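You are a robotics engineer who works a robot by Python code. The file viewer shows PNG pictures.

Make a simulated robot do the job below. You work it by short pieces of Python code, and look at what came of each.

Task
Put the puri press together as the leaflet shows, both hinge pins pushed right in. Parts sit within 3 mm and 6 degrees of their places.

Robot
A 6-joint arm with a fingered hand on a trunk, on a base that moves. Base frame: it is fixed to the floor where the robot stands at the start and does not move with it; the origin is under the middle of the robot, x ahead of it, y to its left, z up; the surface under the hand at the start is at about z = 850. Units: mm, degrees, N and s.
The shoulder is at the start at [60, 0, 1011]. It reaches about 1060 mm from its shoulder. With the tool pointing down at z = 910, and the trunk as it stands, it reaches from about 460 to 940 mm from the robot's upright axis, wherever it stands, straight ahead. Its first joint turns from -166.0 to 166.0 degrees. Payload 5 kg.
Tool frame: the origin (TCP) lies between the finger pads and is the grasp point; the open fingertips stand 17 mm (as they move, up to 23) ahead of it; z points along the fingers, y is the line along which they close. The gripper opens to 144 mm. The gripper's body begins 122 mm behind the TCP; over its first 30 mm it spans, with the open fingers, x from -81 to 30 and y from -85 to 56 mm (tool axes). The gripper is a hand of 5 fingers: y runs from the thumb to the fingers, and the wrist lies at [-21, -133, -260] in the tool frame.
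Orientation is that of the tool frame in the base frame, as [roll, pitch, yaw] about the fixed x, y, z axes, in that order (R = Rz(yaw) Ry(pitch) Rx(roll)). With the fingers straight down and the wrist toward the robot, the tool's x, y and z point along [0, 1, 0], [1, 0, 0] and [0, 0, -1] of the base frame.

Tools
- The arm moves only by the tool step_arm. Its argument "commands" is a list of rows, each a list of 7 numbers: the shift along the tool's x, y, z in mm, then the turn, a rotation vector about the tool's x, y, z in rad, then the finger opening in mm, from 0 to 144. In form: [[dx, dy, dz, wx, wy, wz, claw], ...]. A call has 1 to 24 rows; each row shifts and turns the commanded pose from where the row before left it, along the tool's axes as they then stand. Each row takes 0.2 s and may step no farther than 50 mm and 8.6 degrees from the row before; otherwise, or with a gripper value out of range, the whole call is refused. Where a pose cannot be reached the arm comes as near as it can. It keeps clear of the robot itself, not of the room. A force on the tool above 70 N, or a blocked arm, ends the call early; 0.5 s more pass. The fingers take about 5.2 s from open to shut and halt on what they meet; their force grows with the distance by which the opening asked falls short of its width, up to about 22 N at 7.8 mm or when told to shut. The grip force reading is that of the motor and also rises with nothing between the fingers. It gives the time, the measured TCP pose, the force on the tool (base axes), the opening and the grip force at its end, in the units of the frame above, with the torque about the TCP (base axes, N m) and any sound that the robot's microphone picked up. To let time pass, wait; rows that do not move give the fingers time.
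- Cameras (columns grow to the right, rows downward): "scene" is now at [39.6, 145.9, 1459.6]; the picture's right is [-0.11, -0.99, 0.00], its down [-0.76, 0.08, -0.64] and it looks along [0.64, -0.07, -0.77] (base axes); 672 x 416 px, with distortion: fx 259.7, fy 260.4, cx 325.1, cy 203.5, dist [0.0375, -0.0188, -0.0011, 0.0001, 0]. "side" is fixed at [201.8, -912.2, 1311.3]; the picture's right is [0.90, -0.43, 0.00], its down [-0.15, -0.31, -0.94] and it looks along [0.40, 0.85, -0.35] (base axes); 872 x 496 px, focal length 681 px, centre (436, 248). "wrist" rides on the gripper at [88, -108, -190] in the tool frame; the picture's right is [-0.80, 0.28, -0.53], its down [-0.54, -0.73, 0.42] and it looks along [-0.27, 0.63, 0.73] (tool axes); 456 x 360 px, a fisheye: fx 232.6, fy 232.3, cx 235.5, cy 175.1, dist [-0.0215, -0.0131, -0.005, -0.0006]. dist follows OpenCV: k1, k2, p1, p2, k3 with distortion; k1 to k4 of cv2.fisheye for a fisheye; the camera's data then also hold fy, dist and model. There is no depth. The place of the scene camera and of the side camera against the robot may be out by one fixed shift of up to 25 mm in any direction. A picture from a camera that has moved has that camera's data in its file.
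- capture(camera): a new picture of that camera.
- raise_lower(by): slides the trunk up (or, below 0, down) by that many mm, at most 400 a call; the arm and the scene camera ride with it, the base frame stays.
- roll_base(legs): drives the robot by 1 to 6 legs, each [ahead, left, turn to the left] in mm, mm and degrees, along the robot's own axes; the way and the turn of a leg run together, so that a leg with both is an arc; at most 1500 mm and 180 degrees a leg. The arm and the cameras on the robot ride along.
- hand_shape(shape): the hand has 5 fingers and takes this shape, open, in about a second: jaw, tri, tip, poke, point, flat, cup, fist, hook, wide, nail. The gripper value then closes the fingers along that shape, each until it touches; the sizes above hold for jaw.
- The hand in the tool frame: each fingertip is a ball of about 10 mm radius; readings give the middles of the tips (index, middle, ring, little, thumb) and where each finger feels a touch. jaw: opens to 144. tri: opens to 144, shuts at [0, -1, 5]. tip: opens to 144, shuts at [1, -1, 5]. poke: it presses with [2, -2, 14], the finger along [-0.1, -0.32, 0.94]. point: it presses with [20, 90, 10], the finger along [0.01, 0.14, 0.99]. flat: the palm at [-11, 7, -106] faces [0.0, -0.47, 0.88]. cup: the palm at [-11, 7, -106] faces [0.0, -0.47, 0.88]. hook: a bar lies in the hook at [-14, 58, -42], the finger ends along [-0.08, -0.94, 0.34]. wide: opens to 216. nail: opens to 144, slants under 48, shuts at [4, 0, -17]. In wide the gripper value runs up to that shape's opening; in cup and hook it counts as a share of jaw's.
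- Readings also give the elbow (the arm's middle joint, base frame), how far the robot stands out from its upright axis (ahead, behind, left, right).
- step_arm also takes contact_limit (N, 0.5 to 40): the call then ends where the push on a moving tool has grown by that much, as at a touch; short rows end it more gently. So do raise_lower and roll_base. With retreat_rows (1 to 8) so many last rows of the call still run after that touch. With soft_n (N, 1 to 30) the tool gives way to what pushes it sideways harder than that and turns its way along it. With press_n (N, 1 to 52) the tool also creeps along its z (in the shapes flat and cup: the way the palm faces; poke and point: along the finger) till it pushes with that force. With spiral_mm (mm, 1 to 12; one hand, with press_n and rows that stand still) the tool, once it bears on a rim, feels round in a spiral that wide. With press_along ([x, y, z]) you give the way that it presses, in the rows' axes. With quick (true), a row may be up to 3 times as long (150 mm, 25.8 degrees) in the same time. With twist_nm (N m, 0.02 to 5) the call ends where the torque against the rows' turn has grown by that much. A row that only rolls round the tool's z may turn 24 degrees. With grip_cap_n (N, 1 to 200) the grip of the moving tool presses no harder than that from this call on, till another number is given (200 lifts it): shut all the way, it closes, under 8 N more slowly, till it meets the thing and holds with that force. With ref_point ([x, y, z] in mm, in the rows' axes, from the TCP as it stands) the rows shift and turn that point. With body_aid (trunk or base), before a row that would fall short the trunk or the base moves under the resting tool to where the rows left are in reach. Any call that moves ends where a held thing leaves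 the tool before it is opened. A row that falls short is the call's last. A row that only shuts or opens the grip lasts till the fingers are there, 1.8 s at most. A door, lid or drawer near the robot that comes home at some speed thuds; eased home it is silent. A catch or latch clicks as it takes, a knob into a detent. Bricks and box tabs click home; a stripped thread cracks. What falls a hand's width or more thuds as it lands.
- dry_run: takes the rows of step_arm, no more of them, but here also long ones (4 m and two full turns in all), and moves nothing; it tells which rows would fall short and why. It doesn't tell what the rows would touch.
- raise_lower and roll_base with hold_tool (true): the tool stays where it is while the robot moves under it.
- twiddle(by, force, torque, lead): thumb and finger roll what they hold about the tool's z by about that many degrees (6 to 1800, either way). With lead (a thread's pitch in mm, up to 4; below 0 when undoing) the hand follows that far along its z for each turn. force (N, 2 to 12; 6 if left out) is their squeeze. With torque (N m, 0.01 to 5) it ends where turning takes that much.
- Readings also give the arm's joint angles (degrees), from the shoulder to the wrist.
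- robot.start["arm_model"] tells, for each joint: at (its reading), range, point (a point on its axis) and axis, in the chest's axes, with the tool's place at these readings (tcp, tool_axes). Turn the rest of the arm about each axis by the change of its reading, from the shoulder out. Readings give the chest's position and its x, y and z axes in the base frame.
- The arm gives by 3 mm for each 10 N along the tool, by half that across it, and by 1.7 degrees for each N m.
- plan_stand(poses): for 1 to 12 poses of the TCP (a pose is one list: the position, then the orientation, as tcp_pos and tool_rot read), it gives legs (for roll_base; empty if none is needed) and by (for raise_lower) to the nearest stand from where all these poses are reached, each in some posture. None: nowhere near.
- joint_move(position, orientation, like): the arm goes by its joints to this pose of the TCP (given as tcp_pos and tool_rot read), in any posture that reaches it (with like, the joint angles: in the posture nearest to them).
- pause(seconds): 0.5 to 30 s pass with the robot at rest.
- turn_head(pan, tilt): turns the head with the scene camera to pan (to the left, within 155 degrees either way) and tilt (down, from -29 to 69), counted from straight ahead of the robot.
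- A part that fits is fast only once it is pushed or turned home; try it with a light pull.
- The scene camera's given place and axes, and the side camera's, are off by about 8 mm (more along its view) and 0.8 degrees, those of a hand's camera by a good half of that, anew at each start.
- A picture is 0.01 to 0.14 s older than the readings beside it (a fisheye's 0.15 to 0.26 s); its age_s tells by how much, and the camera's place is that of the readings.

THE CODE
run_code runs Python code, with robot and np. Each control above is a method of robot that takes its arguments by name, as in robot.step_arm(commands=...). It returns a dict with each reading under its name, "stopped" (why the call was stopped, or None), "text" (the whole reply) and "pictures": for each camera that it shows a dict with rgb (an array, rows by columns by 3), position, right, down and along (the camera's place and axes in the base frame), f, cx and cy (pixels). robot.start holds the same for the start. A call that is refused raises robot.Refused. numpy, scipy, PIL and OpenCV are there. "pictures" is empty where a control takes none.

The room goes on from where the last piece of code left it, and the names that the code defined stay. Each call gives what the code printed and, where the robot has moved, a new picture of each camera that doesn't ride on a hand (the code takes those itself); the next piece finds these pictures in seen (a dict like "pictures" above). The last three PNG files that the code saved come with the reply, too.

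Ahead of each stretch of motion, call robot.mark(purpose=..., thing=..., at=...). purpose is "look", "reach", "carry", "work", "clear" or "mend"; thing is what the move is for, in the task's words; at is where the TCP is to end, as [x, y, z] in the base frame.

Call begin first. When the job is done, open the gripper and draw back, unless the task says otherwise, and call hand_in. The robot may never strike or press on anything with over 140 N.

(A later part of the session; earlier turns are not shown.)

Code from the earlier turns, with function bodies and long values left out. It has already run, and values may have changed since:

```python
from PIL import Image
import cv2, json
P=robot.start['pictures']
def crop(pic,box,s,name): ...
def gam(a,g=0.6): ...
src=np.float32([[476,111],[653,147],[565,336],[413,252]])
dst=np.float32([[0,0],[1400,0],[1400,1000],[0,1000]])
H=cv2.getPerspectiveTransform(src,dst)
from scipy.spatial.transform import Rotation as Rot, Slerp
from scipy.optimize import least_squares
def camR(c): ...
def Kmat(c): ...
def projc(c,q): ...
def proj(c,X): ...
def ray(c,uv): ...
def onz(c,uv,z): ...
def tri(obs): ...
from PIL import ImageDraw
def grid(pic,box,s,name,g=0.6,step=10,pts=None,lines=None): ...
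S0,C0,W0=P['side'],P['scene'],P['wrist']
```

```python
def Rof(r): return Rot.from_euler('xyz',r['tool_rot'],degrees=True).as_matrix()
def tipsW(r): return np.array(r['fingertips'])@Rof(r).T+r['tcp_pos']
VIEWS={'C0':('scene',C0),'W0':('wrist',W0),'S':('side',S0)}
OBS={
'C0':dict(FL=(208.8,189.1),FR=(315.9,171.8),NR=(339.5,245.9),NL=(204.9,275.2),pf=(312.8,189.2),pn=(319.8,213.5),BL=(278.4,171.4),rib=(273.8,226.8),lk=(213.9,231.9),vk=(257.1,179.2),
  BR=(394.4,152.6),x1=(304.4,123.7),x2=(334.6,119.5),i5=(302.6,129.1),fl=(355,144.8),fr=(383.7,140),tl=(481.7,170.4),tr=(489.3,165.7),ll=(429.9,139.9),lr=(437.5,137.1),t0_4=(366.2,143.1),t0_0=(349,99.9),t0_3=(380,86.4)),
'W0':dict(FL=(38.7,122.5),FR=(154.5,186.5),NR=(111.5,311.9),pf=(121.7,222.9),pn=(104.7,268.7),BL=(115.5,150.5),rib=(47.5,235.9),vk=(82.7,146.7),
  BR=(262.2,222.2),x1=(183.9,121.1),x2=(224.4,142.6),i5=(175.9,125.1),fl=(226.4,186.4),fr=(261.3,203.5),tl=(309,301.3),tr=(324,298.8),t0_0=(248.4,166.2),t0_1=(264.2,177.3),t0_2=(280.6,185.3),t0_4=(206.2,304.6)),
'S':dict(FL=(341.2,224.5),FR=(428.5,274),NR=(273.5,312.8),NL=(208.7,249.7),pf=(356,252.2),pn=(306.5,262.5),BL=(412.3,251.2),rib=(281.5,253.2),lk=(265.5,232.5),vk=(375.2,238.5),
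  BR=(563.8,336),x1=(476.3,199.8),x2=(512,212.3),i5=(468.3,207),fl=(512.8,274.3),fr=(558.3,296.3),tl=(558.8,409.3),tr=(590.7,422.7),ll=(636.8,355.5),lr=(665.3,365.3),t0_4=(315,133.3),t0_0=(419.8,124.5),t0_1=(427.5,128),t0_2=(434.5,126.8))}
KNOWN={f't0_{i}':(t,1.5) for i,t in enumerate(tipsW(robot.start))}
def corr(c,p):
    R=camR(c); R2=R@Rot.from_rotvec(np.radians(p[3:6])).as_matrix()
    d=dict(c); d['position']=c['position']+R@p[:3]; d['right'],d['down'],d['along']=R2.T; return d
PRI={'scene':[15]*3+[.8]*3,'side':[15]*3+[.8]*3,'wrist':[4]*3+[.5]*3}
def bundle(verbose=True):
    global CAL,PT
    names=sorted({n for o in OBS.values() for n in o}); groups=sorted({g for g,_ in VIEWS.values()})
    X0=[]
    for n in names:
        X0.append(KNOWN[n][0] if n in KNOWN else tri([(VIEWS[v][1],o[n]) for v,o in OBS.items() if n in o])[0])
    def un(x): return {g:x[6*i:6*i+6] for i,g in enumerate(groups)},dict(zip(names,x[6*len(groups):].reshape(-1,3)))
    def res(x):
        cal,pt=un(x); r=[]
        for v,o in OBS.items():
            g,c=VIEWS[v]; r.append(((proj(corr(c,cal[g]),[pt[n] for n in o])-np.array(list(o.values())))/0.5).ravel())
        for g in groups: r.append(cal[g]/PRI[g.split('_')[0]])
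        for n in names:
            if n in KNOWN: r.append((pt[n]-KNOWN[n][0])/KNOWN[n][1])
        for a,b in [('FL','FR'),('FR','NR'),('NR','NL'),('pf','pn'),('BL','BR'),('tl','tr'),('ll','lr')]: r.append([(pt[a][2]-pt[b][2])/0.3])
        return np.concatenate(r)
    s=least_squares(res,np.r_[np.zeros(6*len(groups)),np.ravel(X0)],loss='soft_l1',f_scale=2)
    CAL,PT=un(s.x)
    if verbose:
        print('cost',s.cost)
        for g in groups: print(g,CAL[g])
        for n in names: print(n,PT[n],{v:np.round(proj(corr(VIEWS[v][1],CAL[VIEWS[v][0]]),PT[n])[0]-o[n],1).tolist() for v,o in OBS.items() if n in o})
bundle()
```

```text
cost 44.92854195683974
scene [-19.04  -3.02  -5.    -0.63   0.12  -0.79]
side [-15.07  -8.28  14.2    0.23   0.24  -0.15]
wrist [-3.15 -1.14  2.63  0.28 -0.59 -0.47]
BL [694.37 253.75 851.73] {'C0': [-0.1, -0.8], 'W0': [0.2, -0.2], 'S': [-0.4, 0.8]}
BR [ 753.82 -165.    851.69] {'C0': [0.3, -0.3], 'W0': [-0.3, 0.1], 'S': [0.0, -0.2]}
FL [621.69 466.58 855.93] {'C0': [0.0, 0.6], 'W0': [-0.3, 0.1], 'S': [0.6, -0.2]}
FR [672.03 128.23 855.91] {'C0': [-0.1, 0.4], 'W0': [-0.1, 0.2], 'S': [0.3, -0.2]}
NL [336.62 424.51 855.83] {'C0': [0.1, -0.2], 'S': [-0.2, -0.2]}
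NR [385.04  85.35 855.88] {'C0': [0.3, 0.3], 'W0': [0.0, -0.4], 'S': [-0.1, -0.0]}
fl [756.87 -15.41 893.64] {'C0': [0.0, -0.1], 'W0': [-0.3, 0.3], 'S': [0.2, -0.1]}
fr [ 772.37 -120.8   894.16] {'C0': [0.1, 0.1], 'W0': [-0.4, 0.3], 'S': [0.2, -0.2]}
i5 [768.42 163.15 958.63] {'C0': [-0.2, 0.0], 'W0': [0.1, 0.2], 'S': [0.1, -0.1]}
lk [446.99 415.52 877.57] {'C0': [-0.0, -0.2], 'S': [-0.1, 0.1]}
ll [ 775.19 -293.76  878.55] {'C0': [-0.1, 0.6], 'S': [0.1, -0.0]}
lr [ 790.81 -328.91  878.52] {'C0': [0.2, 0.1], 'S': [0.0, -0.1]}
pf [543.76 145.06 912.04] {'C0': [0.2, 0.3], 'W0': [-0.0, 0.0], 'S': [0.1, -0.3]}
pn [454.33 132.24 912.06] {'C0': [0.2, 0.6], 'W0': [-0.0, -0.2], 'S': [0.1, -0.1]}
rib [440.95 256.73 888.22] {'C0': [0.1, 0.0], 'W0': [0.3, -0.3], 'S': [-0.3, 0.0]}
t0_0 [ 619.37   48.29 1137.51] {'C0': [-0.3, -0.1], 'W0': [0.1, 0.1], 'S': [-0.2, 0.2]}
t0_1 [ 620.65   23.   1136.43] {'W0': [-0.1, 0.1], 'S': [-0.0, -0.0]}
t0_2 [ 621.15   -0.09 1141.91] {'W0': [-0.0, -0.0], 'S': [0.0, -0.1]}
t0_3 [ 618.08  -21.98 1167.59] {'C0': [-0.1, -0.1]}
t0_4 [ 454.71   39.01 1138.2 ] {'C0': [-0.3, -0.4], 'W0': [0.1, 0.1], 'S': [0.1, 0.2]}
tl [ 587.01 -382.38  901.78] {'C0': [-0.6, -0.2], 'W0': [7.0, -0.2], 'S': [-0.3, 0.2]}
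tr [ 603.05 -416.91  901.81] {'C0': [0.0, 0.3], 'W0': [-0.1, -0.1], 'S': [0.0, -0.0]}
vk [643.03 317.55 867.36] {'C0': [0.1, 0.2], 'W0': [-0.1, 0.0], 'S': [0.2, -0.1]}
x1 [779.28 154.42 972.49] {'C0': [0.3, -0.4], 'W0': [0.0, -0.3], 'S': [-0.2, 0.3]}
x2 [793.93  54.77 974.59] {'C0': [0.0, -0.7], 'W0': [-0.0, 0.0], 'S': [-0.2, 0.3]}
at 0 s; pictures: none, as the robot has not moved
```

```python
del OBS['W0']['tl']
bundle(False); print(CAL)
Sc=corr(S0,CAL['side']); Cc=corr(C0,CAL['scene']); Wc=corr(W0,CAL['wrist'])
for n in PT: print(n,PT[n])
# average several side frames to cut the grain
def avg(cam,n=6):
    ps=[robot.capture(camera=cam)['pictures'][cam] for i in range(n)]
    d=dict(ps[-1]); d['rgb']=np.mean([p['rgb'].astype(float) for p in ps],0); print('noise',np.std(ps[0]['rgb'].astype(float)-ps[-1]['rgb'])); return d
S0a=avg('side',4)
grid(S0a,(538,392,618,472),14,'a.png',step=5,g=.5)
grid(S0a,(620,338,690,392),16,'b.png',step=5,g=.5)
grid(S0a,(290,220,390,305),13,'c.png',step=5,g=.5)
```

```text
{'scene': array([-19.82,  -2.92,  -6.14,  -0.64,   0.17,  -0.8 ]), 'side': array([-14.17,  -8.48,  14.23,   0.22,   0.19,  -0.16]), 'wrist': array([-2.87, -1.14,  2.8 ,  0.26, -0.65, -0.41])}
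BL [694.28 254.03 851.63]
BR [ 753.8  -164.96  851.59]
FL [621.71 467.23 855.65]
FR [672.02 128.49 855.64]
NL [336.27 425.08 855.54]
NR [384.95  85.62 855.6 ]
fl [756.78 -15.32 893.55]
fr [ 772.3  -120.77  894.1 ]
i5 [768.3  163.27 958.57]
lk [446.74 416.1  877.24]
ll [ 774.9  -294.16  878.91]
lr [ 790.53 -329.29  878.88]
pf [543.73 145.31 911.83]
pn [454.27 132.5  911.86]
rib [440.86 257.2  887.9 ]
t0_0 [ 619.33   48.29 1137.5 ]
t0_1 [ 620.59   22.98 1136.36]
t0_2 [ 621.1    -0.12 1141.82]
t0_3 [ 618.19  -21.93 1167.77]
t0_4 [ 454.74   39.04 1138.19]
tl [ 586.7  -383.56  902.57]
tr [ 602.79 -417.49  902.51]
vk [643.01 317.98 867.12]
x1 [779.16 154.53 972.44]
x2 [793.8   54.84 974.52]
noise 1.079934514485324
at 0 s; pictures: a.png, b.png, c.png
```

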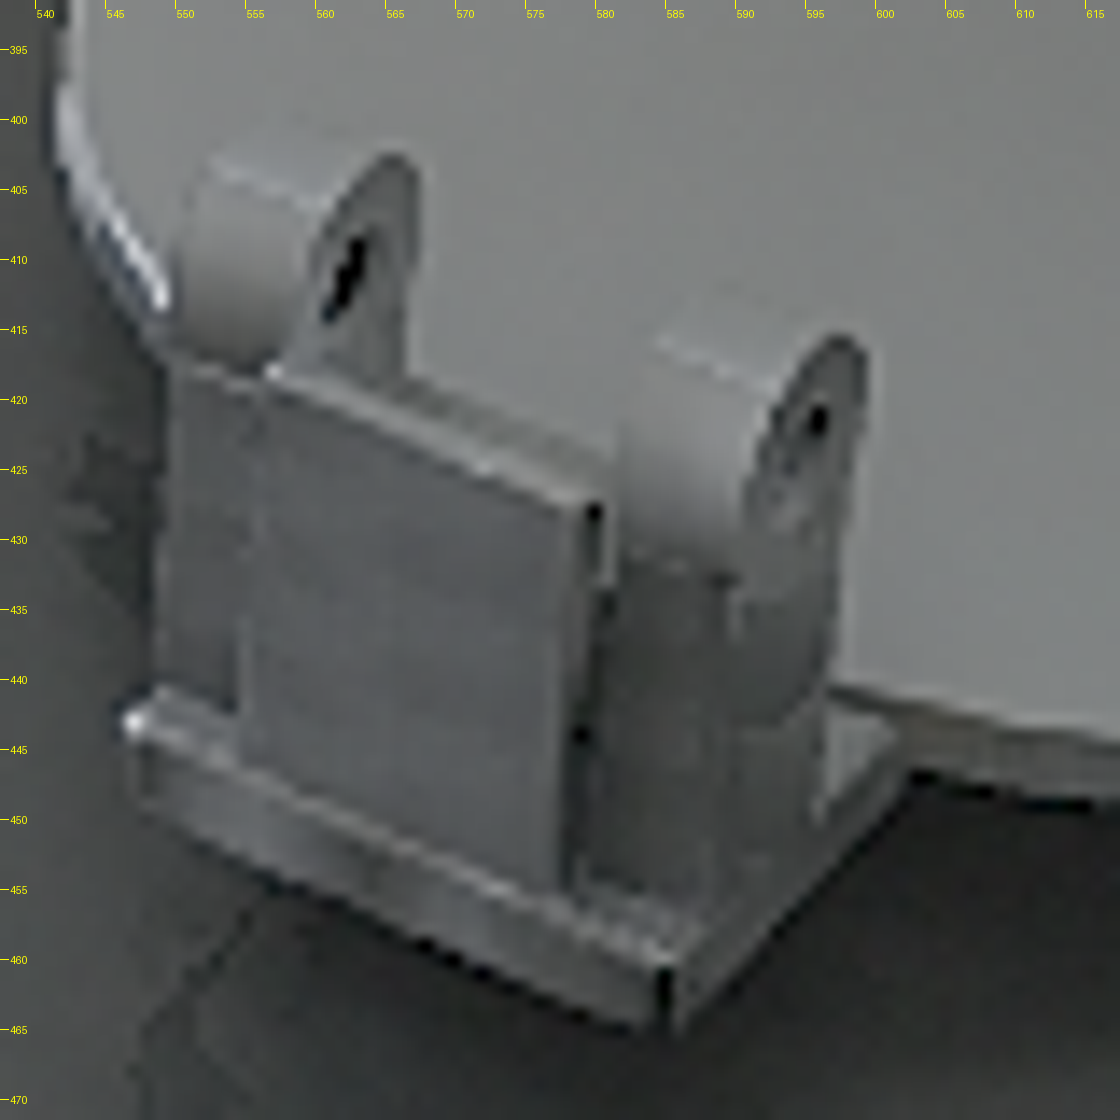

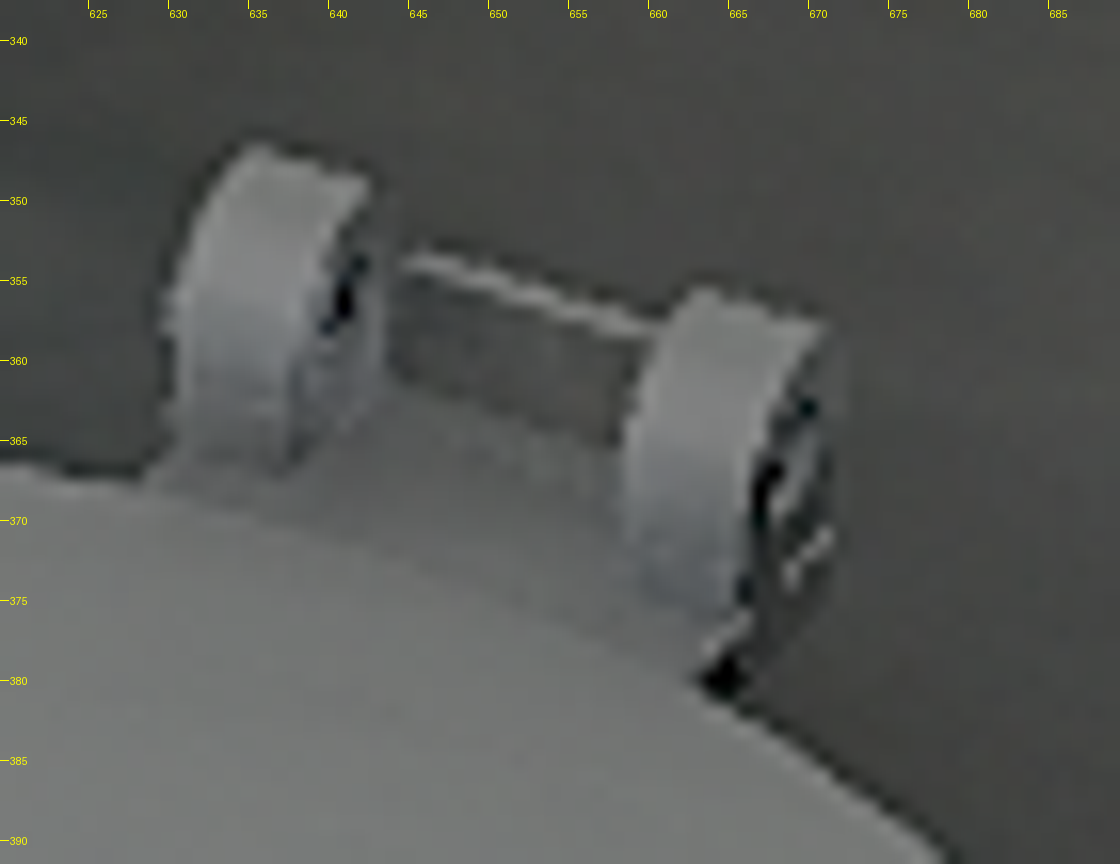

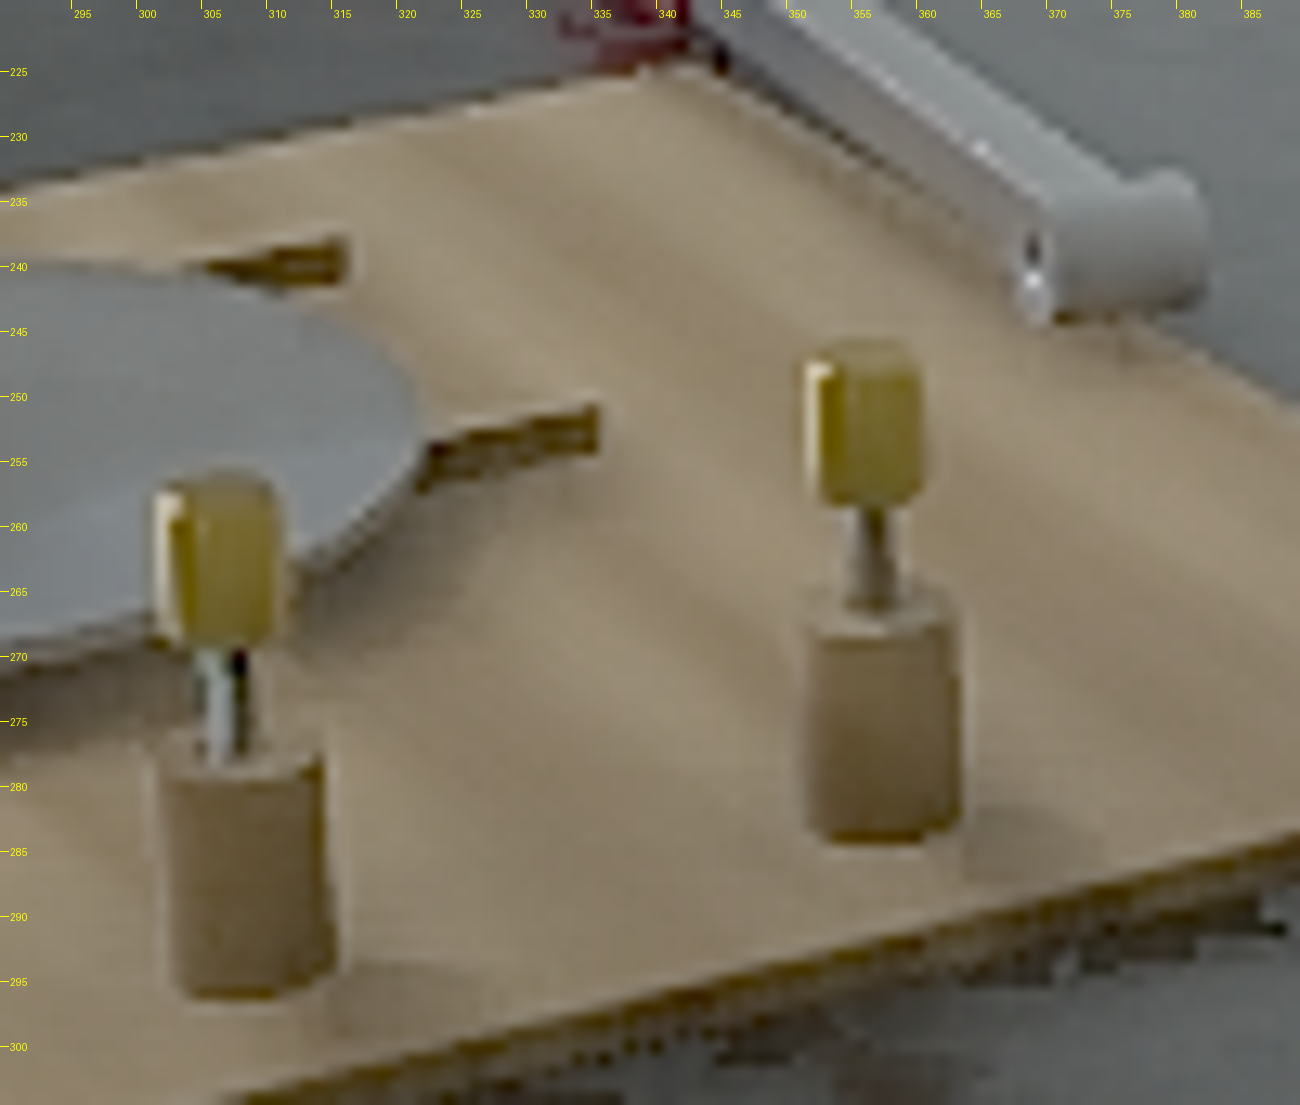

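```python
from scipy.ndimage import map_coordinates, gaussian_filter
def gray(c): return gaussian_filter(np.sqrt(c['rgb'].astype(float).mean(2)),0.5)
def edgepts(c,X,w=3,sign=0,G=None):
    G=gray(c) if G is None else G
    uv=proj(c,X); t=np.gradient(uv,axis=0); t/=np.linalg.norm(t,axis=1)[:,None]; n=np.c_[t[:,1],-t[:,0]]
    s=np.arange(-w,w+.01,.1); p=uv[:,None]+n[:,None]*s[None,:,None]
    I=map_coordinates(G,[p[...,1],p[...,0]],order=3,mode='nearest'); g=np.gradient(I,axis=1)*10
    g=np.abs(g) if sign==0 else g*sign
    k=g.argmax(1); ok=(k>0)&(k<len(s)-1)
    return uv+n*s[k][:,None],n,g.max(1)*ok
def circ(c,r,a0=0,a1=360,n=90):
    a=np.radians(np.linspace(a0,a1,n)); return np.c_[c[0]+r*np.cos(a),c[1]+r*np.sin(a),c[2]+0*a]
def fitdisc(views,p0,fix=None,it=4,w=3):
    p=np.array(p0,float)
    for i in range(it):
        E=[(c,a0,a1)+edgepts(c,circ(p,p[3],a0,a1,int((a1-a0)/3)),w=w if i<2 else 1.5) for c,a0,a1 in views]
        def res(q):
            r=[(((proj(c,circ(q,q[3],a0,a1,len(e)))-e)*n).sum(1))[g>0.08] for c,a0,a1,e,n,g in E]
            if fix: r.append([(q[k]-v)*100 for k,v in fix.items()])
            return np.concatenate(r)
        s=least_squares(res,p,loss='soft_l1',f_scale=.3); p=s.x
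    return p,np.median(np.abs(s.fun))
pb,e=fitdisc([(Sc,-40,140),(Cc,-110,0),(Cc,45,60)],[689,-356,866,85]); print(pb,e)
pl,e=fitdisc([(Sc,0,60),(Sc,110,170),(Cc,-60,70),(Wc,0,70),(Wc,110,180)],[443,313,868,85]); print(pl,e)
grid(Sc,(520,330,720,480),6,'a.png',lines=[proj(Sc,circ(pb,pb[3]))])
grid(Sc,(220,220,340,285),10,'b.png',lines=[proj(Sc,circ(pl,pl[3]))])
def ortho(c,z,x0,x1,y0,y1,s=4,g=.6):
    xs=np.arange(x1,x0,-1/s); ys=np.arange(y1,y0,-1/s); Y,X=np.meshgrid(ys,xs)
    uv=proj(c,np.c_[X.ravel(),Y.ravel(),np.full(X.size,z)]).astype(np.float32).reshape(*X.shape,2)
    im=Image.fromarray(cv2.remap(gam(c['rgb'],g),uv[...,0],uv[...,1],cv2.INTER_CUBIC)); d=ImageDraw.Draw(im)
    for x in range(int(x0//20+1)*20,int(x1),20): d.line([0,(x1-x)*s,8,(x1-x)*s],fill='yellow'); d.text((10,(x1-x)*s-5),str(x),fill='yellow')
    for y in range(int(y0//20+1)*20,int(y1),20): d.line([(y1-y)*s,0,(y1-y)*s,8],fill='yellow'); d.text(((y1-y)*s+2,8),str(y),fill='yellow')
    return im
def hcat(ims,name):
    o=Image.new('RGB',(sum(i.width for i in ims),max(i.height for i in ims))); x=0
    for i in ims: o.paste(i,(x,0)); x+=i.width
    o.save(name)
hcat([ortho(c,888,340,540,200,440,3.3) for c in (Cc,Wc)],'c.png')
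```

```text
[ 689.66 -355.43  868.49   85.33] 0.1035344701209911
[441.21 310.5  871.16  84.56] 0.19169178174643559
at 0 s; pictures: a.png, b.png, c.png
```

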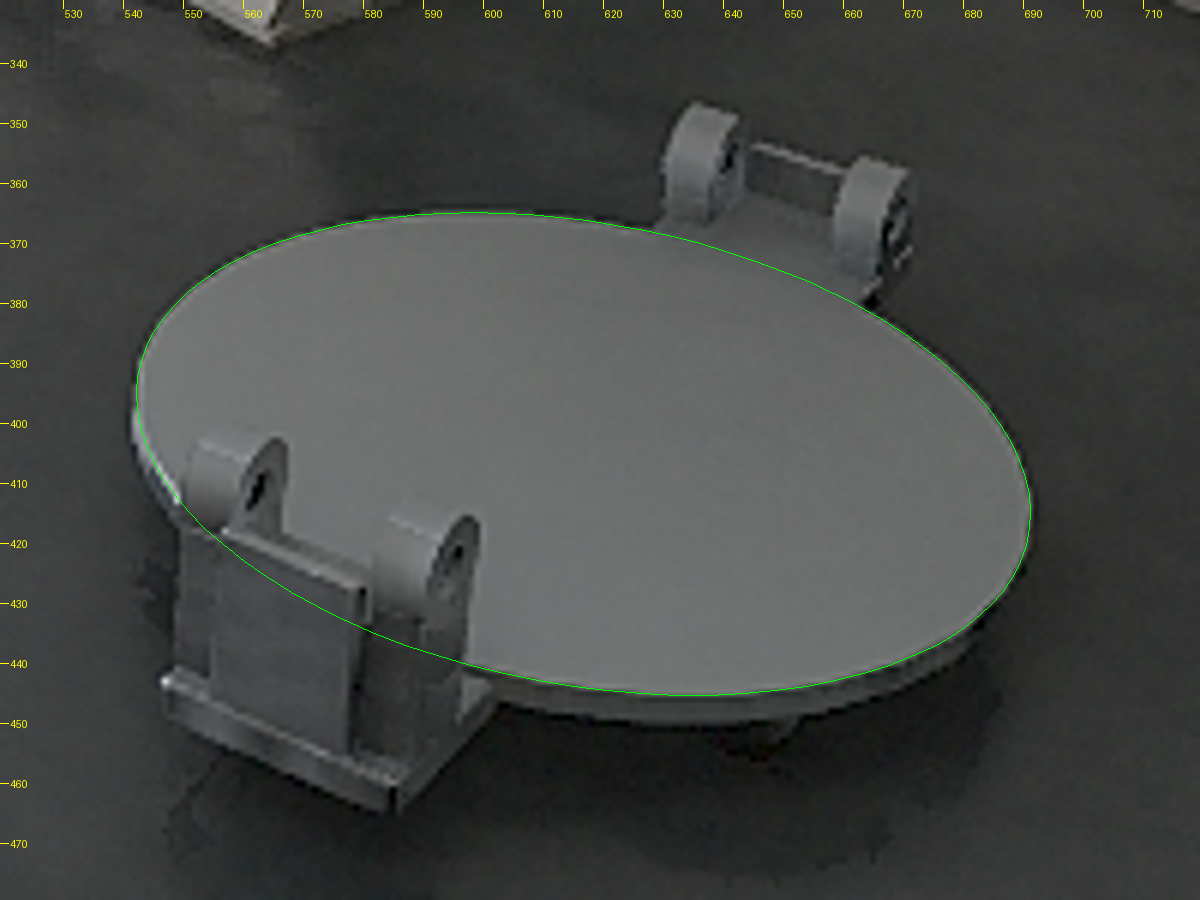

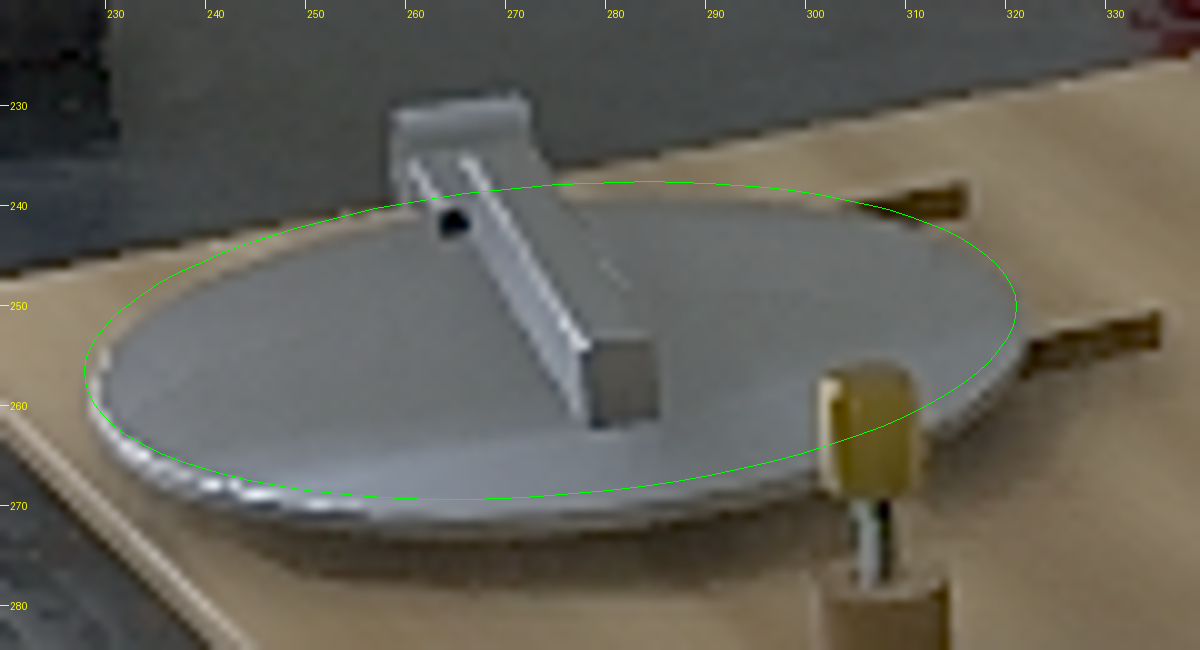

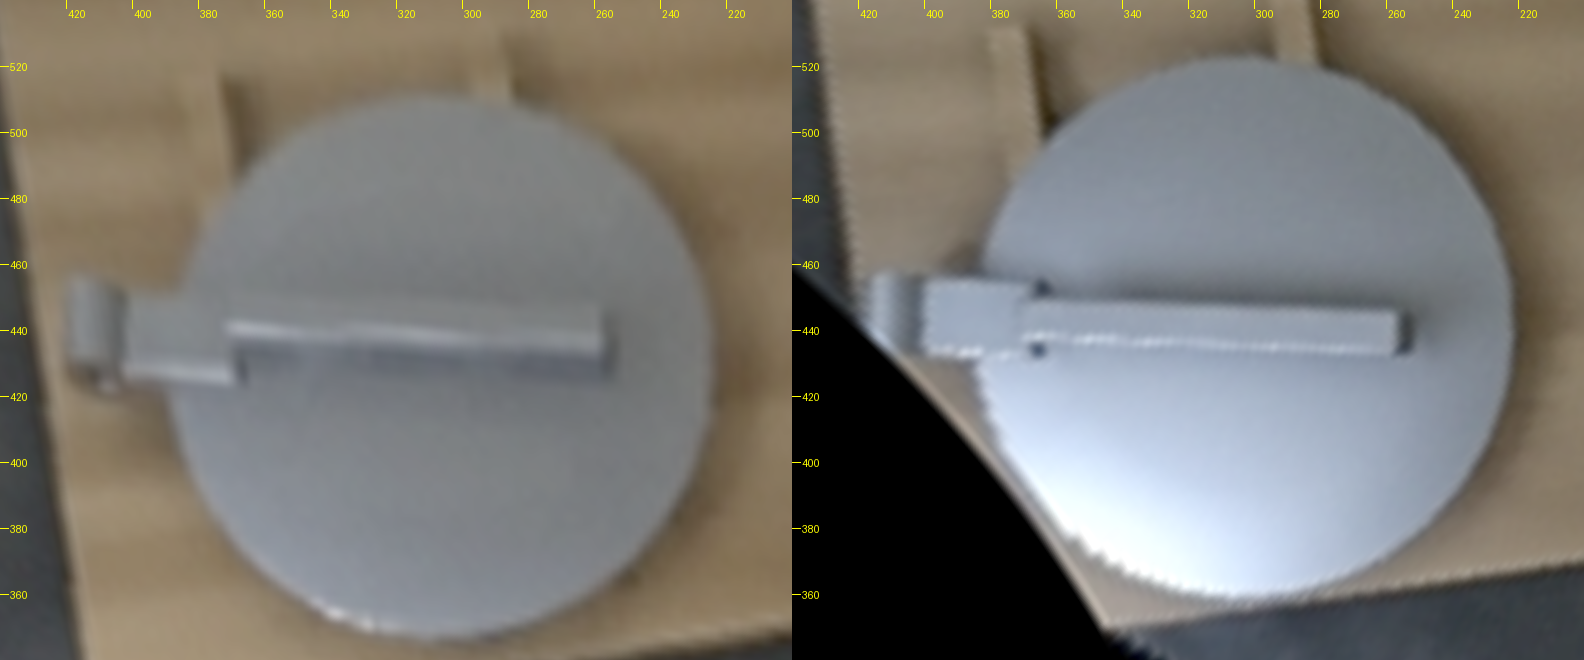

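```python
AM=robot.start['arm_model']; JI=[0,1,3,4,5,6]
CH=np.array(robot.start['chest position']); CHR=np.array(robot.start['chest axes']).T
def fk(q,ch=None,full=False):
    ch=CH if ch is None else ch
    R=np.eye(3); t=np.zeros(3); pts=[]
    for j in JI:
        a=np.array(AM['axis'][j]); a=a/np.linalg.norm(a); p=np.array(AM['point'][j]); pts.append(ch+CHR@(R@p+t))
        Rj=Rot.from_rotvec(a*np.radians(q[j]-AM['at'][j])).as_matrix()
        t=t+R@(p-Rj@p); R=R@Rj
    out=(ch+CHR@(R@np.array(AM['tcp'])+t), CHR@R@np.array(AM['tool_axes']).T)
    return out+(np.array(pts),) if full else out
lo=np.array(AM['range'])[JI,0]; hi=np.array(AM['range'])[JI,1]
def ik(p,R,q0,ch=None):
    def full(x): q=np.zeros(7); q[JI]=x; return q
    def res(x):
        P_,R_=fk(full(x),ch); return np.r_[P_-p,np.degrees(Rot.from_matrix(R_@R.T).as_rotvec())*4]
    s=least_squares(res,np.clip(np.array(q0)[JI],lo+.01,hi-.01),bounds=(lo,hi))
    return full(s.x),np.linalg.norm(s.fun),np.linalg.svd(s.jac)[1][-1]
def Rd(yaw,a=0,b=0):
    # tool down, x heading yaw; a tilts z toward +x heading ; b about tool x
    return Rot.from_euler('xyz',[180,0,yaw],degrees=True).as_matrix()@Rot.from_euler('x',b,degrees=True).as_matrix()@Rot.from_euler('y',a,degrees=True).as_matrix()
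def track(poses,q0,n=8,ch=None,show=True):
    q=np.array(q0); p0,R0=fk(q,ch)
    for nm,p,R in poses:
        sl=Slerp([0,1],Rot.from_matrix([R0,R])); em=0; sm=9; dq=0
        for t in np.linspace(0,1,n+1)[1:]:
            q2,e,sv=ik(p0+(np.array(p)-p0)*t,sl(t).as_matrix(),q,ch); em=max(em,e); sm=min(sm,sv); dq=max(dq,np.abs(q2-q).max()); q=q2
        if show: print(nm,np.round(q[JI]),'err %.1f maxerr %.1f sv %.2f dq %.0f'%(e,em,sm,dq),'wristz',fk(q,ch,True)[2][4:,2].round())
        p0,R0=np.array(p,float),R
    return q
q0=robot.start['joint angles']
print(fk(q0))
q1=track([('lid',[443,320,889],Rd(88)),('up',[450,300,980],Rd(88)),('mid',[560,0,980],Rd(57)),('place',[697,-352,895],Rd(25))],q0)
for a in (20,30,45,60):
    print('a',a)
    track([('ins1',[808,-368,879],Rd(115,a)),('ins2',[620,-456,902],Rd(115,a))],q1)
    for yaw in (60,90,115,140):
        track([('  pick yaw %d'%yaw,[544,145,912],Rd(yaw,a-90)),('   near',[454,132,912],Rd(yaw,a-90))],q0)
```

```text
(array([ 537.26,   39.1 , 1142.99]), array([[ 0.,  1., -0.],
       [ 1., -0.,  0.],
       [ 0., -0., -1.]]))
lid [-51.   0. 127. -61.  46.  76.] err 0.0 maxerr 0.0 sv 1.15 dq 12 wristz [1149. 1093.]
up [-48.  -8. 121. -53.  56.  57.] err 0.0 maxerr 0.0 sv 1.24 dq 3 wristz [1240. 1184.]
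mid [ -8.  -8. 122. -49.  50.  49.] err 0.0 maxerr 0.0 sv 1.26 dq 5 wristz [1240. 1184.]
place [ 23.  32.  82. -49.  49.  51.] err 0.0 maxerr 0.0 sv 1.16 dq 8 wristz [1155. 1099.]
a 20
ins1 [ 38.  76.  12.  14.  94. -85.] err 56.6 maxerr 56.6 sv 0.00 dq 37 wristz [1111. 1060.]
ins2 [  52.   74.   12.   -0.  121. -106.] err 15.0 maxerr 49.9 sv 0.00 dq 3 wristz [1140. 1087.]
  pick yaw 60 [ -41.   46.   79. -106.  132.    8.] err 0.0 maxerr 0.0 sv 1.24 dq 18 wristz [1021. 1002.]
   near [-45.  36.  97. -99. 130.  18.] err 0.0 maxerr 0.0 sv 1.27 dq 3 wristz [1021. 1002.]
  pick yaw 90 [ -47.   30.  107. -104.  101.   29.] err 0.0 maxerr 0.0 sv 1.35 dq 15 wristz [1021. 1002.]
   near [ -55.   22.  120. -101.  105.   33.] err 0.0 maxerr 0.0 sv 1.86 dq 2 wristz [1021. 1002.]
  pick yaw 115 [ -49.   17.  129. -116.   81.   43.] err 0.0 maxerr 0.0 sv 1.24 dq 15 wristz [1021. 1002.]
   near [ -59.    9.  140. -111.   88.   45.] err 0.0 maxerr 0.0 sv 1.93 dq 2 wristz [1021. 1002.]
  pick yaw 140 [ -42.    4.  147. -142.   64.   60.] err 4.1 maxerr 4.1 sv 0.94 dq 21 wristz [1022. 1003.]
   near [ -58.    2.  147. -120.   75.   46.] err 47.7 maxerr 47.7 sv 1.37 dq 3 wristz [1031. 1009.]
a 30
ins1 [ 40.  78.  12.  17.  98. -82.] err 77.6 maxerr 77.6 sv 0.00 dq 26 wristz [1093. 1046.]
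ins2 [  53.   75.   12.    1.  125. -104.] err 38.2 maxerr 71.2 sv 0.00 dq 4 wristz [1121. 1072.]
  pick yaw 60 [-40.  40.  84. -96. 122.  20.] err 0.0 maxerr 0.0 sv 1.40 dq 16 wristz [1061. 1033.]
   near [-45.  29. 101. -91. 120.  29.] err 0.0 maxerr 0.0 sv 1.43 dq 2 wristz [1061. 1033.]
  pick yaw 90 [-46.  24. 110. -97.  92.  35.] err 0.0 maxerr 0.0 sv 1.34 dq 13 wristz [1061. 1033.]
   near [-53.  15. 123. -95.  96.  39.] err 0.0 maxerr 0.0 sv 1.87 dq 2 wristz [1061. 1033.]
  pick yaw 115 [ -46.   10.  130. -108.   70.   46.] err 0.0 maxerr 0.0 sv 1.21 dq 13 wristz [1061. 1033.]
   near [ -56.    1.  142. -105.   77.   46.] err 0.0 maxerr 0.0 sv 1.71 dq 2 wristz [1061. 1033.]
  pick yaw 140 [ -38.   -3.  147. -135.   47.   64.] err 0.0 maxerr 0.0 sv 0.82 dq 21 wristz [1061. 1033.]
   near [ -51.   -8.  147. -108.   57.   42.] err 44.8 maxerr 44.8 sv 1.08 dq 4 wristz [1084. 1051.]
a 45
ins1 [ 42.  80.  12.  23. 102. -77.] err 106.0 maxerr 106.0 sv 0.00 dq 38 wristz [1058. 1018.]
ins2 [ 55.  78.  12.   4. 131. -99.] err 69.8 maxerr 100.0 sv 0.00 dq 4 wristz [1086. 1043.]
  pick yaw 60 [-38.  30.  93. -84. 106.  36.] err 0.0 maxerr 0.0 sv 1.40 dq 14 wristz [1111. 1072.]
   near [-44.  19. 109. -81. 105.  43.] err 0.0 maxerr 0.0 sv 1.61 dq 2 wristz [1111. 1072.]
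  pick yaw 90 [-42.  15. 115. -86.  77.  42.] err 0.0 maxerr 0.0 sv 1.32 dq 11 wristz [1111. 1072.]
   near [-49.   5. 128. -85.  82.  46.] err 0.0 maxerr 0.0 sv 1.82 dq 2 wristz [1111. 1072.]
  pick yaw 115 [-40.   2. 131. -95.  52.  46.] err 0.0 maxerr 0.0 sv 1.14 dq 11 wristz [1111. 1072.]
   near [-49.  -9. 143. -93.  60.  47.] err 0.0 maxerr 0.0 sv 1.34 dq 2 wristz [1111. 1072.]
  pick yaw 140 [ -29.   -9.  143. -116.   23.   60.] err 0.0 maxerr 0.0 sv 0.52 dq 26 wristz [1111. 1072.]
   near [-38. -19. 147. -83.  32.  29.] err 31.3 maxerr 31.3 sv 0.57 dq 7 wristz [1137. 1092.]
a 60
ins1 [ 44.  83.  12.  30. 106. -70.] err 129.5 maxerr 129.5 sv 0.00 dq 29 wristz [1014.  983.]
ins2 [ 57.  82.  12.   8. 136. -93.] err 96.1 maxerr 123.9 sv 0.00 dq 4 wristz [1039. 1006.]
  pick yaw 60 [-36.  19. 102. -74.  89.  50.] err 0.0 maxerr 0.0 sv 1.36 dq 13 wristz [1148. 1100.]
   near [-41.   8. 117. -73.  90.  55.] err 0.0 maxerr 0.0 sv 1.72 dq 2 wristz [1148. 1100.]
  pick yaw 90 [-36.   7. 120. -75.  61.  47.] err 0.0 maxerr 0.0 sv 1.28 dq 9 wristz [1148. 1100.]
   near [-43.  -5. 133. -76.  66.  50.] err 0.0 maxerr 0.0 sv 1.59 dq 2 wristz [1148. 1100.]
  pick yaw 115 [-31.  -3. 131. -74.  35.  39.] err 0.0 maxerr 0.0 sv 0.91 dq 11 wristz [1148. 1100.]
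   near [-38. -17. 144. -74.  42.  40.] err 0.0 maxerr 0.0 sv 0.92 dq 2 wristz [1148. 1100.]
  pick yaw 140 [-20.  -9. 136. -24.   8. -21.] err 0.0 maxerr 0.0 sv 0.20 dq 7 wristz [1148. 1100.]
   near [-24. -24. 147. -29.  16. -18.] err 10.5 maxerr 10.5 sv 0.20 dq 3 wristz [1157. 1107.]
at 0 s; pictures: none, as the robot has not moved
```

```python
grid(C0,(250,200,672,416),3.5,'a.png',step=20)
grid(S0,(0,180,400,496),3,'b.png',step=20)
for n,uv in dict(bFL=(312,336),bF=(430,322),brownL=(434,321),brownFar=(540,279),brownR=(622,362),floorcab=(300,341),floorcab2=(420,322),floorcab3=(500,287),floorcab0=(100,395),cabbottom=(420,305)).items(): print(n,[onz(Cc,uv,z)[:2].round() for z in (0,100,200,300,450)])
for n,uv in dict(e1=(0,337),e2=(275,281),e3=(590,208)).items(): print(n,onz(Cc,uv,850))
def eul(R): return list(Rot.from_matrix(R).as_euler('xyz',degrees=True))
print(robot.plan_stand(poses=[[443,320,889]+eul(Rd(88)),[697,-352,895]+eul(Rd(25)),[815,-385,879]+eul(Rd(115,35)),[627,-472,902]+eul(Rd(115,35)),[630,430,875]+eul(Rd(90)),[544,145,912]+eul(Rd(115,-55))]))
```

```text
bFL [array([365., 184.]), array([343., 183.]), array([320., 182.]), array([298., 180.]), array([265., 179.])]
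bF [array([ 375., -442.]), array([ 352., -401.]), array([ 329., -359.]), array([ 306., -318.]), array([ 272., -256.])]
brownL [array([ 378., -465.]), array([ 355., -422.]), array([ 332., -379.]), array([ 309., -336.]), array([ 274., -272.])]
brownFar [array([  548., -1168.]), array([  514., -1077.]), array([ 479., -986.]), array([ 444., -895.]), array([ 392., -759.])]
brownR [array([  105., -1316.]), array([  101., -1215.]), array([   97., -1114.]), array([   92., -1013.]), array([  85., -861.])]
floorcab [array([348., 246.]), array([327., 241.]), array([306., 235.]), array([285., 230.]), array([253., 221.])]
floorcab2 [array([ 379., -390.]), array([ 356., -352.]), array([ 333., -314.]), array([ 310., -276.]), array([ 275., -219.])]
floorcab3 [array([ 523., -910.]), array([ 490., -836.]), array([ 457., -763.]), array([ 424., -690.]), array([ 375., -580.])]
floorcab0 [array([ 218., 1143.]), array([ 206., 1076.]), array([ 193., 1009.]), array([181., 943.]), array([163., 843.])]
cabbottom [array([ 465., -419.]), array([ 436., -379.]), array([ 407., -339.]), array([ 378., -299.]), array([ 334., -239.])]
e1 [235.59 832.47 850.  ]
e2 [306.66 255.88 850.  ]
e3 [ 450.99 -681.51  850.  ]
{'stopped': None, 'text': 'legs: None\nby: None', 'legs': None, 'by': None, 'pictures': {}}
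at 0 s; pictures: scene, side, a.png, b.png
```

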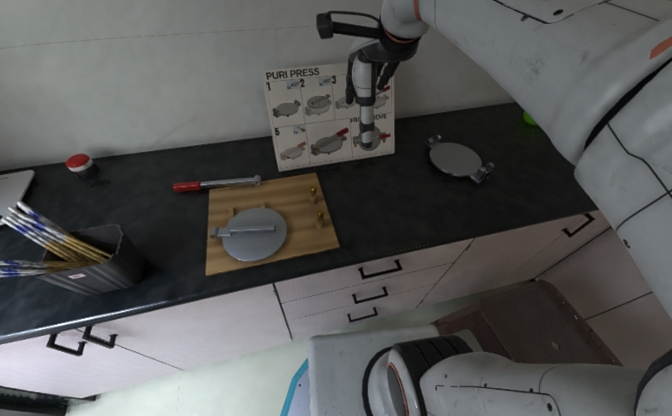

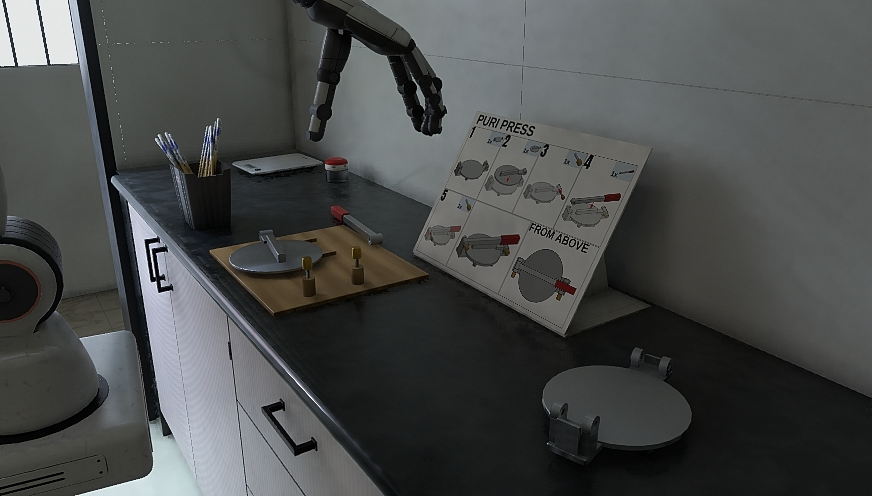

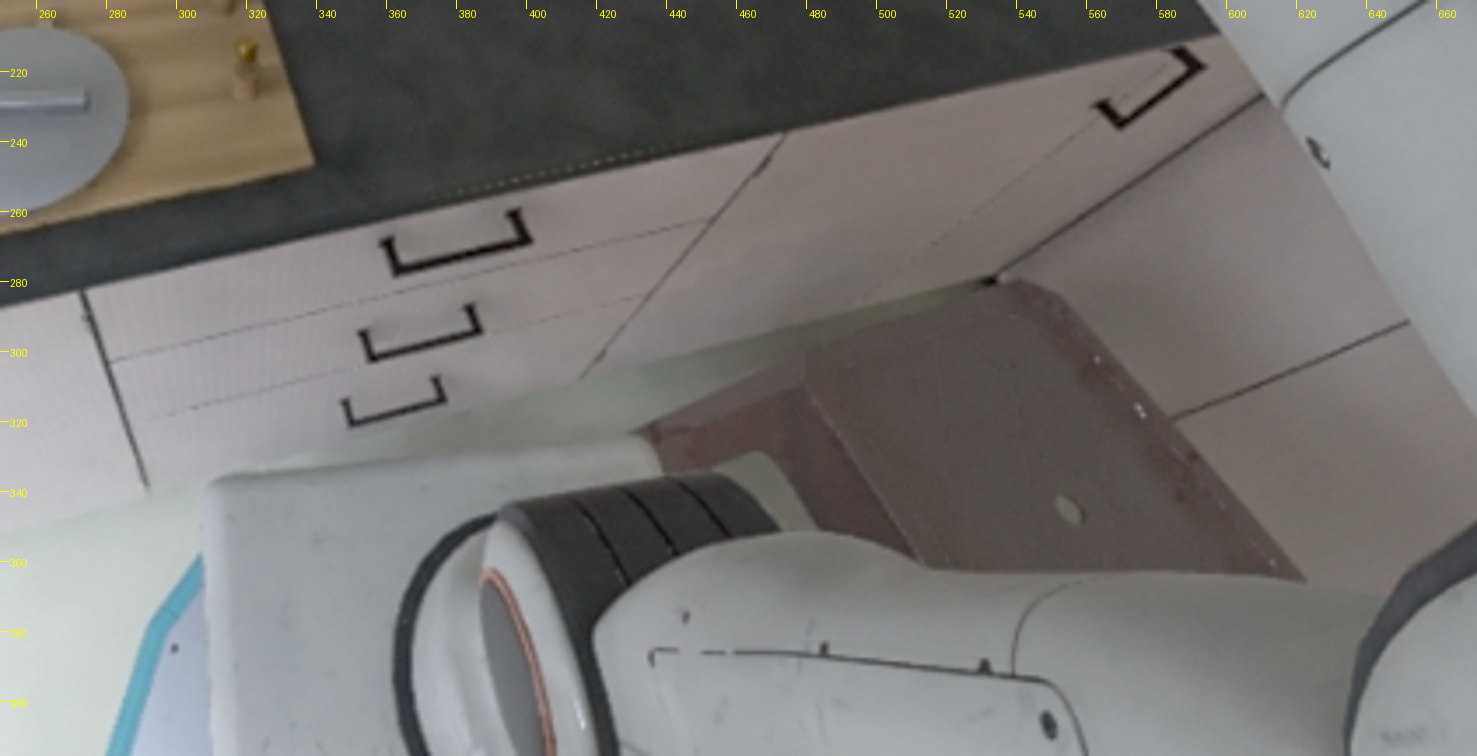

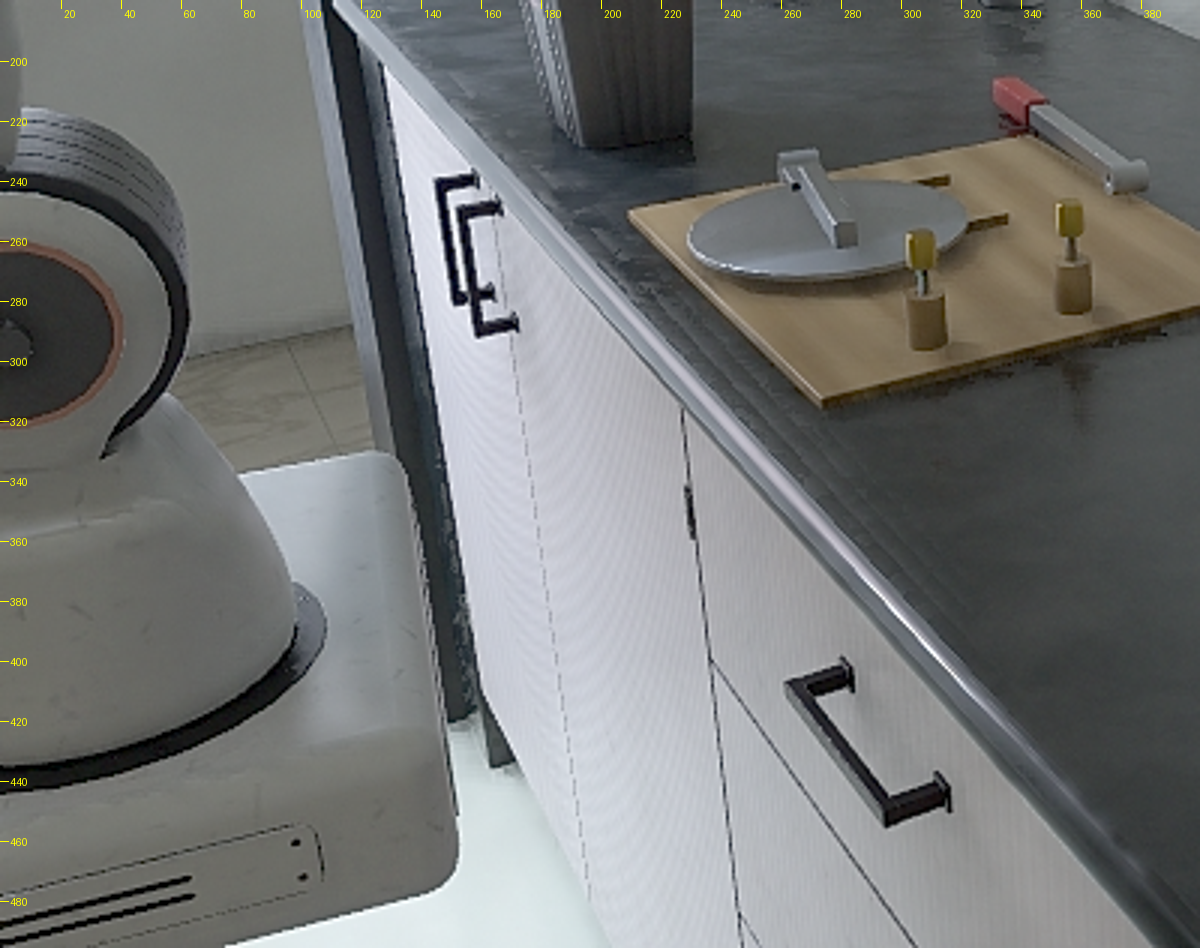

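```python
grid(W0,(0,270,400,360),4,'a.png',step=20)
for n,uv in dict(c1=(480,301),c2=(513,360),hole=(555,346)).items(): print(n,[onz(Cc,uv,z)[:2].round() for z in (300,400,450,500)])
for sh in [(0,0),(15,-80),(20,-120),(25,-150)]:
  for a in (25,30,40):
    o=[]
    for b in (0,15,25,35,45):
        R=Rd(115,a,-b); q,e,sv=ik(np.array([823,-397,879]),R,[30,60,0,40,-20,110,-60],CH+[sh[0],sh[1],0]); 
        o.append('b%d e%.0f q3 %.0f q5 %.0f wz%.0f'%(b,e,q[3],q[5],879+(R@[-21,-133,-260])[2]))
    print(sh,a,' | '.join(o))
```

```text
c1 [array([ 372., -569.]), array([ 343., -506.]), array([ 329., -474.]), array([ 315., -443.])]
c2 [array([ 144., -589.]), array([ 135., -524.]), array([ 131., -492.]), array([ 126., -459.])]
hole [array([ 174., -783.]), array([ 163., -702.]), array([ 157., -661.]), array([ 151., -620.])]
(0, 0) 25 b0 e86 q3 12 q5 92 wz1106 | b15 e69 q3 12 q5 92 wz1064 | b25 e62 q3 12 q5 92 wz1028 | b35 e57 q3 12 q5 94 wz988 | b45 e55 q3 12 q5 96 wz945
(0, 0) 30 b0 e96 q3 12 q5 94 wz1094 | b15 e81 q3 12 q5 93 wz1052 | b25 e74 q3 12 q5 94 wz1017 | b35 e70 q3 12 q5 96 wz979 | b45 e69 q3 12 q5 98 wz937
(0, 0) 40 b0 e116 q3 12 q5 97 wz1065 | b15 e103 q3 12 q5 97 wz1024 | b25 e98 q3 12 q5 98 wz991 | b35 e96 q3 12 q5 99 wz955 | b45 e95 q3 12 q5 101 wz916
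(15, -80) 25 b0 e48 q3 12 q5 98 wz1106 | b15 e30 q3 12 q5 98 wz1064 | b25 e22 q3 12 q5 99 wz1028 | b35 e16 q3 12 q5 100 wz988 | b45 e14 q3 12 q5 102 wz945
(15, -80) 30 b0 e58 q3 12 q5 100 wz1094 | b15 e41 q3 12 q5 100 wz1052 | b25 e34 q3 12 q5 100 wz1017 | b35 e29 q3 12 q5 102 wz979 | b45 e28 q3 12 q5 104 wz937
(15, -80) 40 b0 e77 q3 12 q5 103 wz1065 | b15 e63 q3 12 q5 103 wz1024 | b25 e57 q3 12 q5 104 wz991 | b35 e54 q3 12 q5 106 wz955 | b45 e54 q3 12 q5 108 wz916
(20, -120) 25 b0 e32 q3 12 q5 101 wz1106 | b15 e13 q3 12 q5 100 wz1064 | b25 e3 q3 12 q5 101 wz1028 | b35 e0 q3 24 q5 100 wz988 | b45 e0 q3 28 q5 103 wz945
(20, -120) 30 b0 e41 q3 12 q5 102 wz1094 | b15 e24 q3 12 q5 102 wz1052 | b25 e15 q3 12 q5 103 wz1017 | b35 e10 q3 12 q5 104 wz979 | b45 e9 q3 12 q5 106 wz937
(20, -120) 40 b0 e59 q3 12 q5 105 wz1065 | b15 e45 q3 12 q5 105 wz1024 | b25 e39 q3 12 q5 106 wz991 | b35 e35 q3 12 q5 108 wz955 | b45 e35 q3 12 q5 110 wz916
(25, -150) 25 b0 e19 q3 12 q5 103 wz1106 | b15 e0 q3 19 q5 99 wz1064 | b25 e0 q3 36 q5 94 wz1028 | b35 e0 q3 42 q5 96 wz988 | b45 e0 q3 45 q5 100 wz945
(25, -150) 30 b0 e28 q3 12 q5 104 wz1094 | b15 e10 q3 12 q5 104 wz1052 | b25 e1 q3 12 q5 104 wz1017 | b35 e0 q3 27 q5 103 wz979 | b45 e0 q3 30 q5 106 wz937
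(25, -150) 40 b0 e46 q3 12 q5 107 wz1065 | b15 e31 q3 12 q5 107 wz1024 | b25 e24 q3 12 q5 108 wz991 | b35 e21 q3 12 q5 110 wz955 | b45 e21 q3 12 q5 112 wz916
at 0 s; pictures: a.png
```

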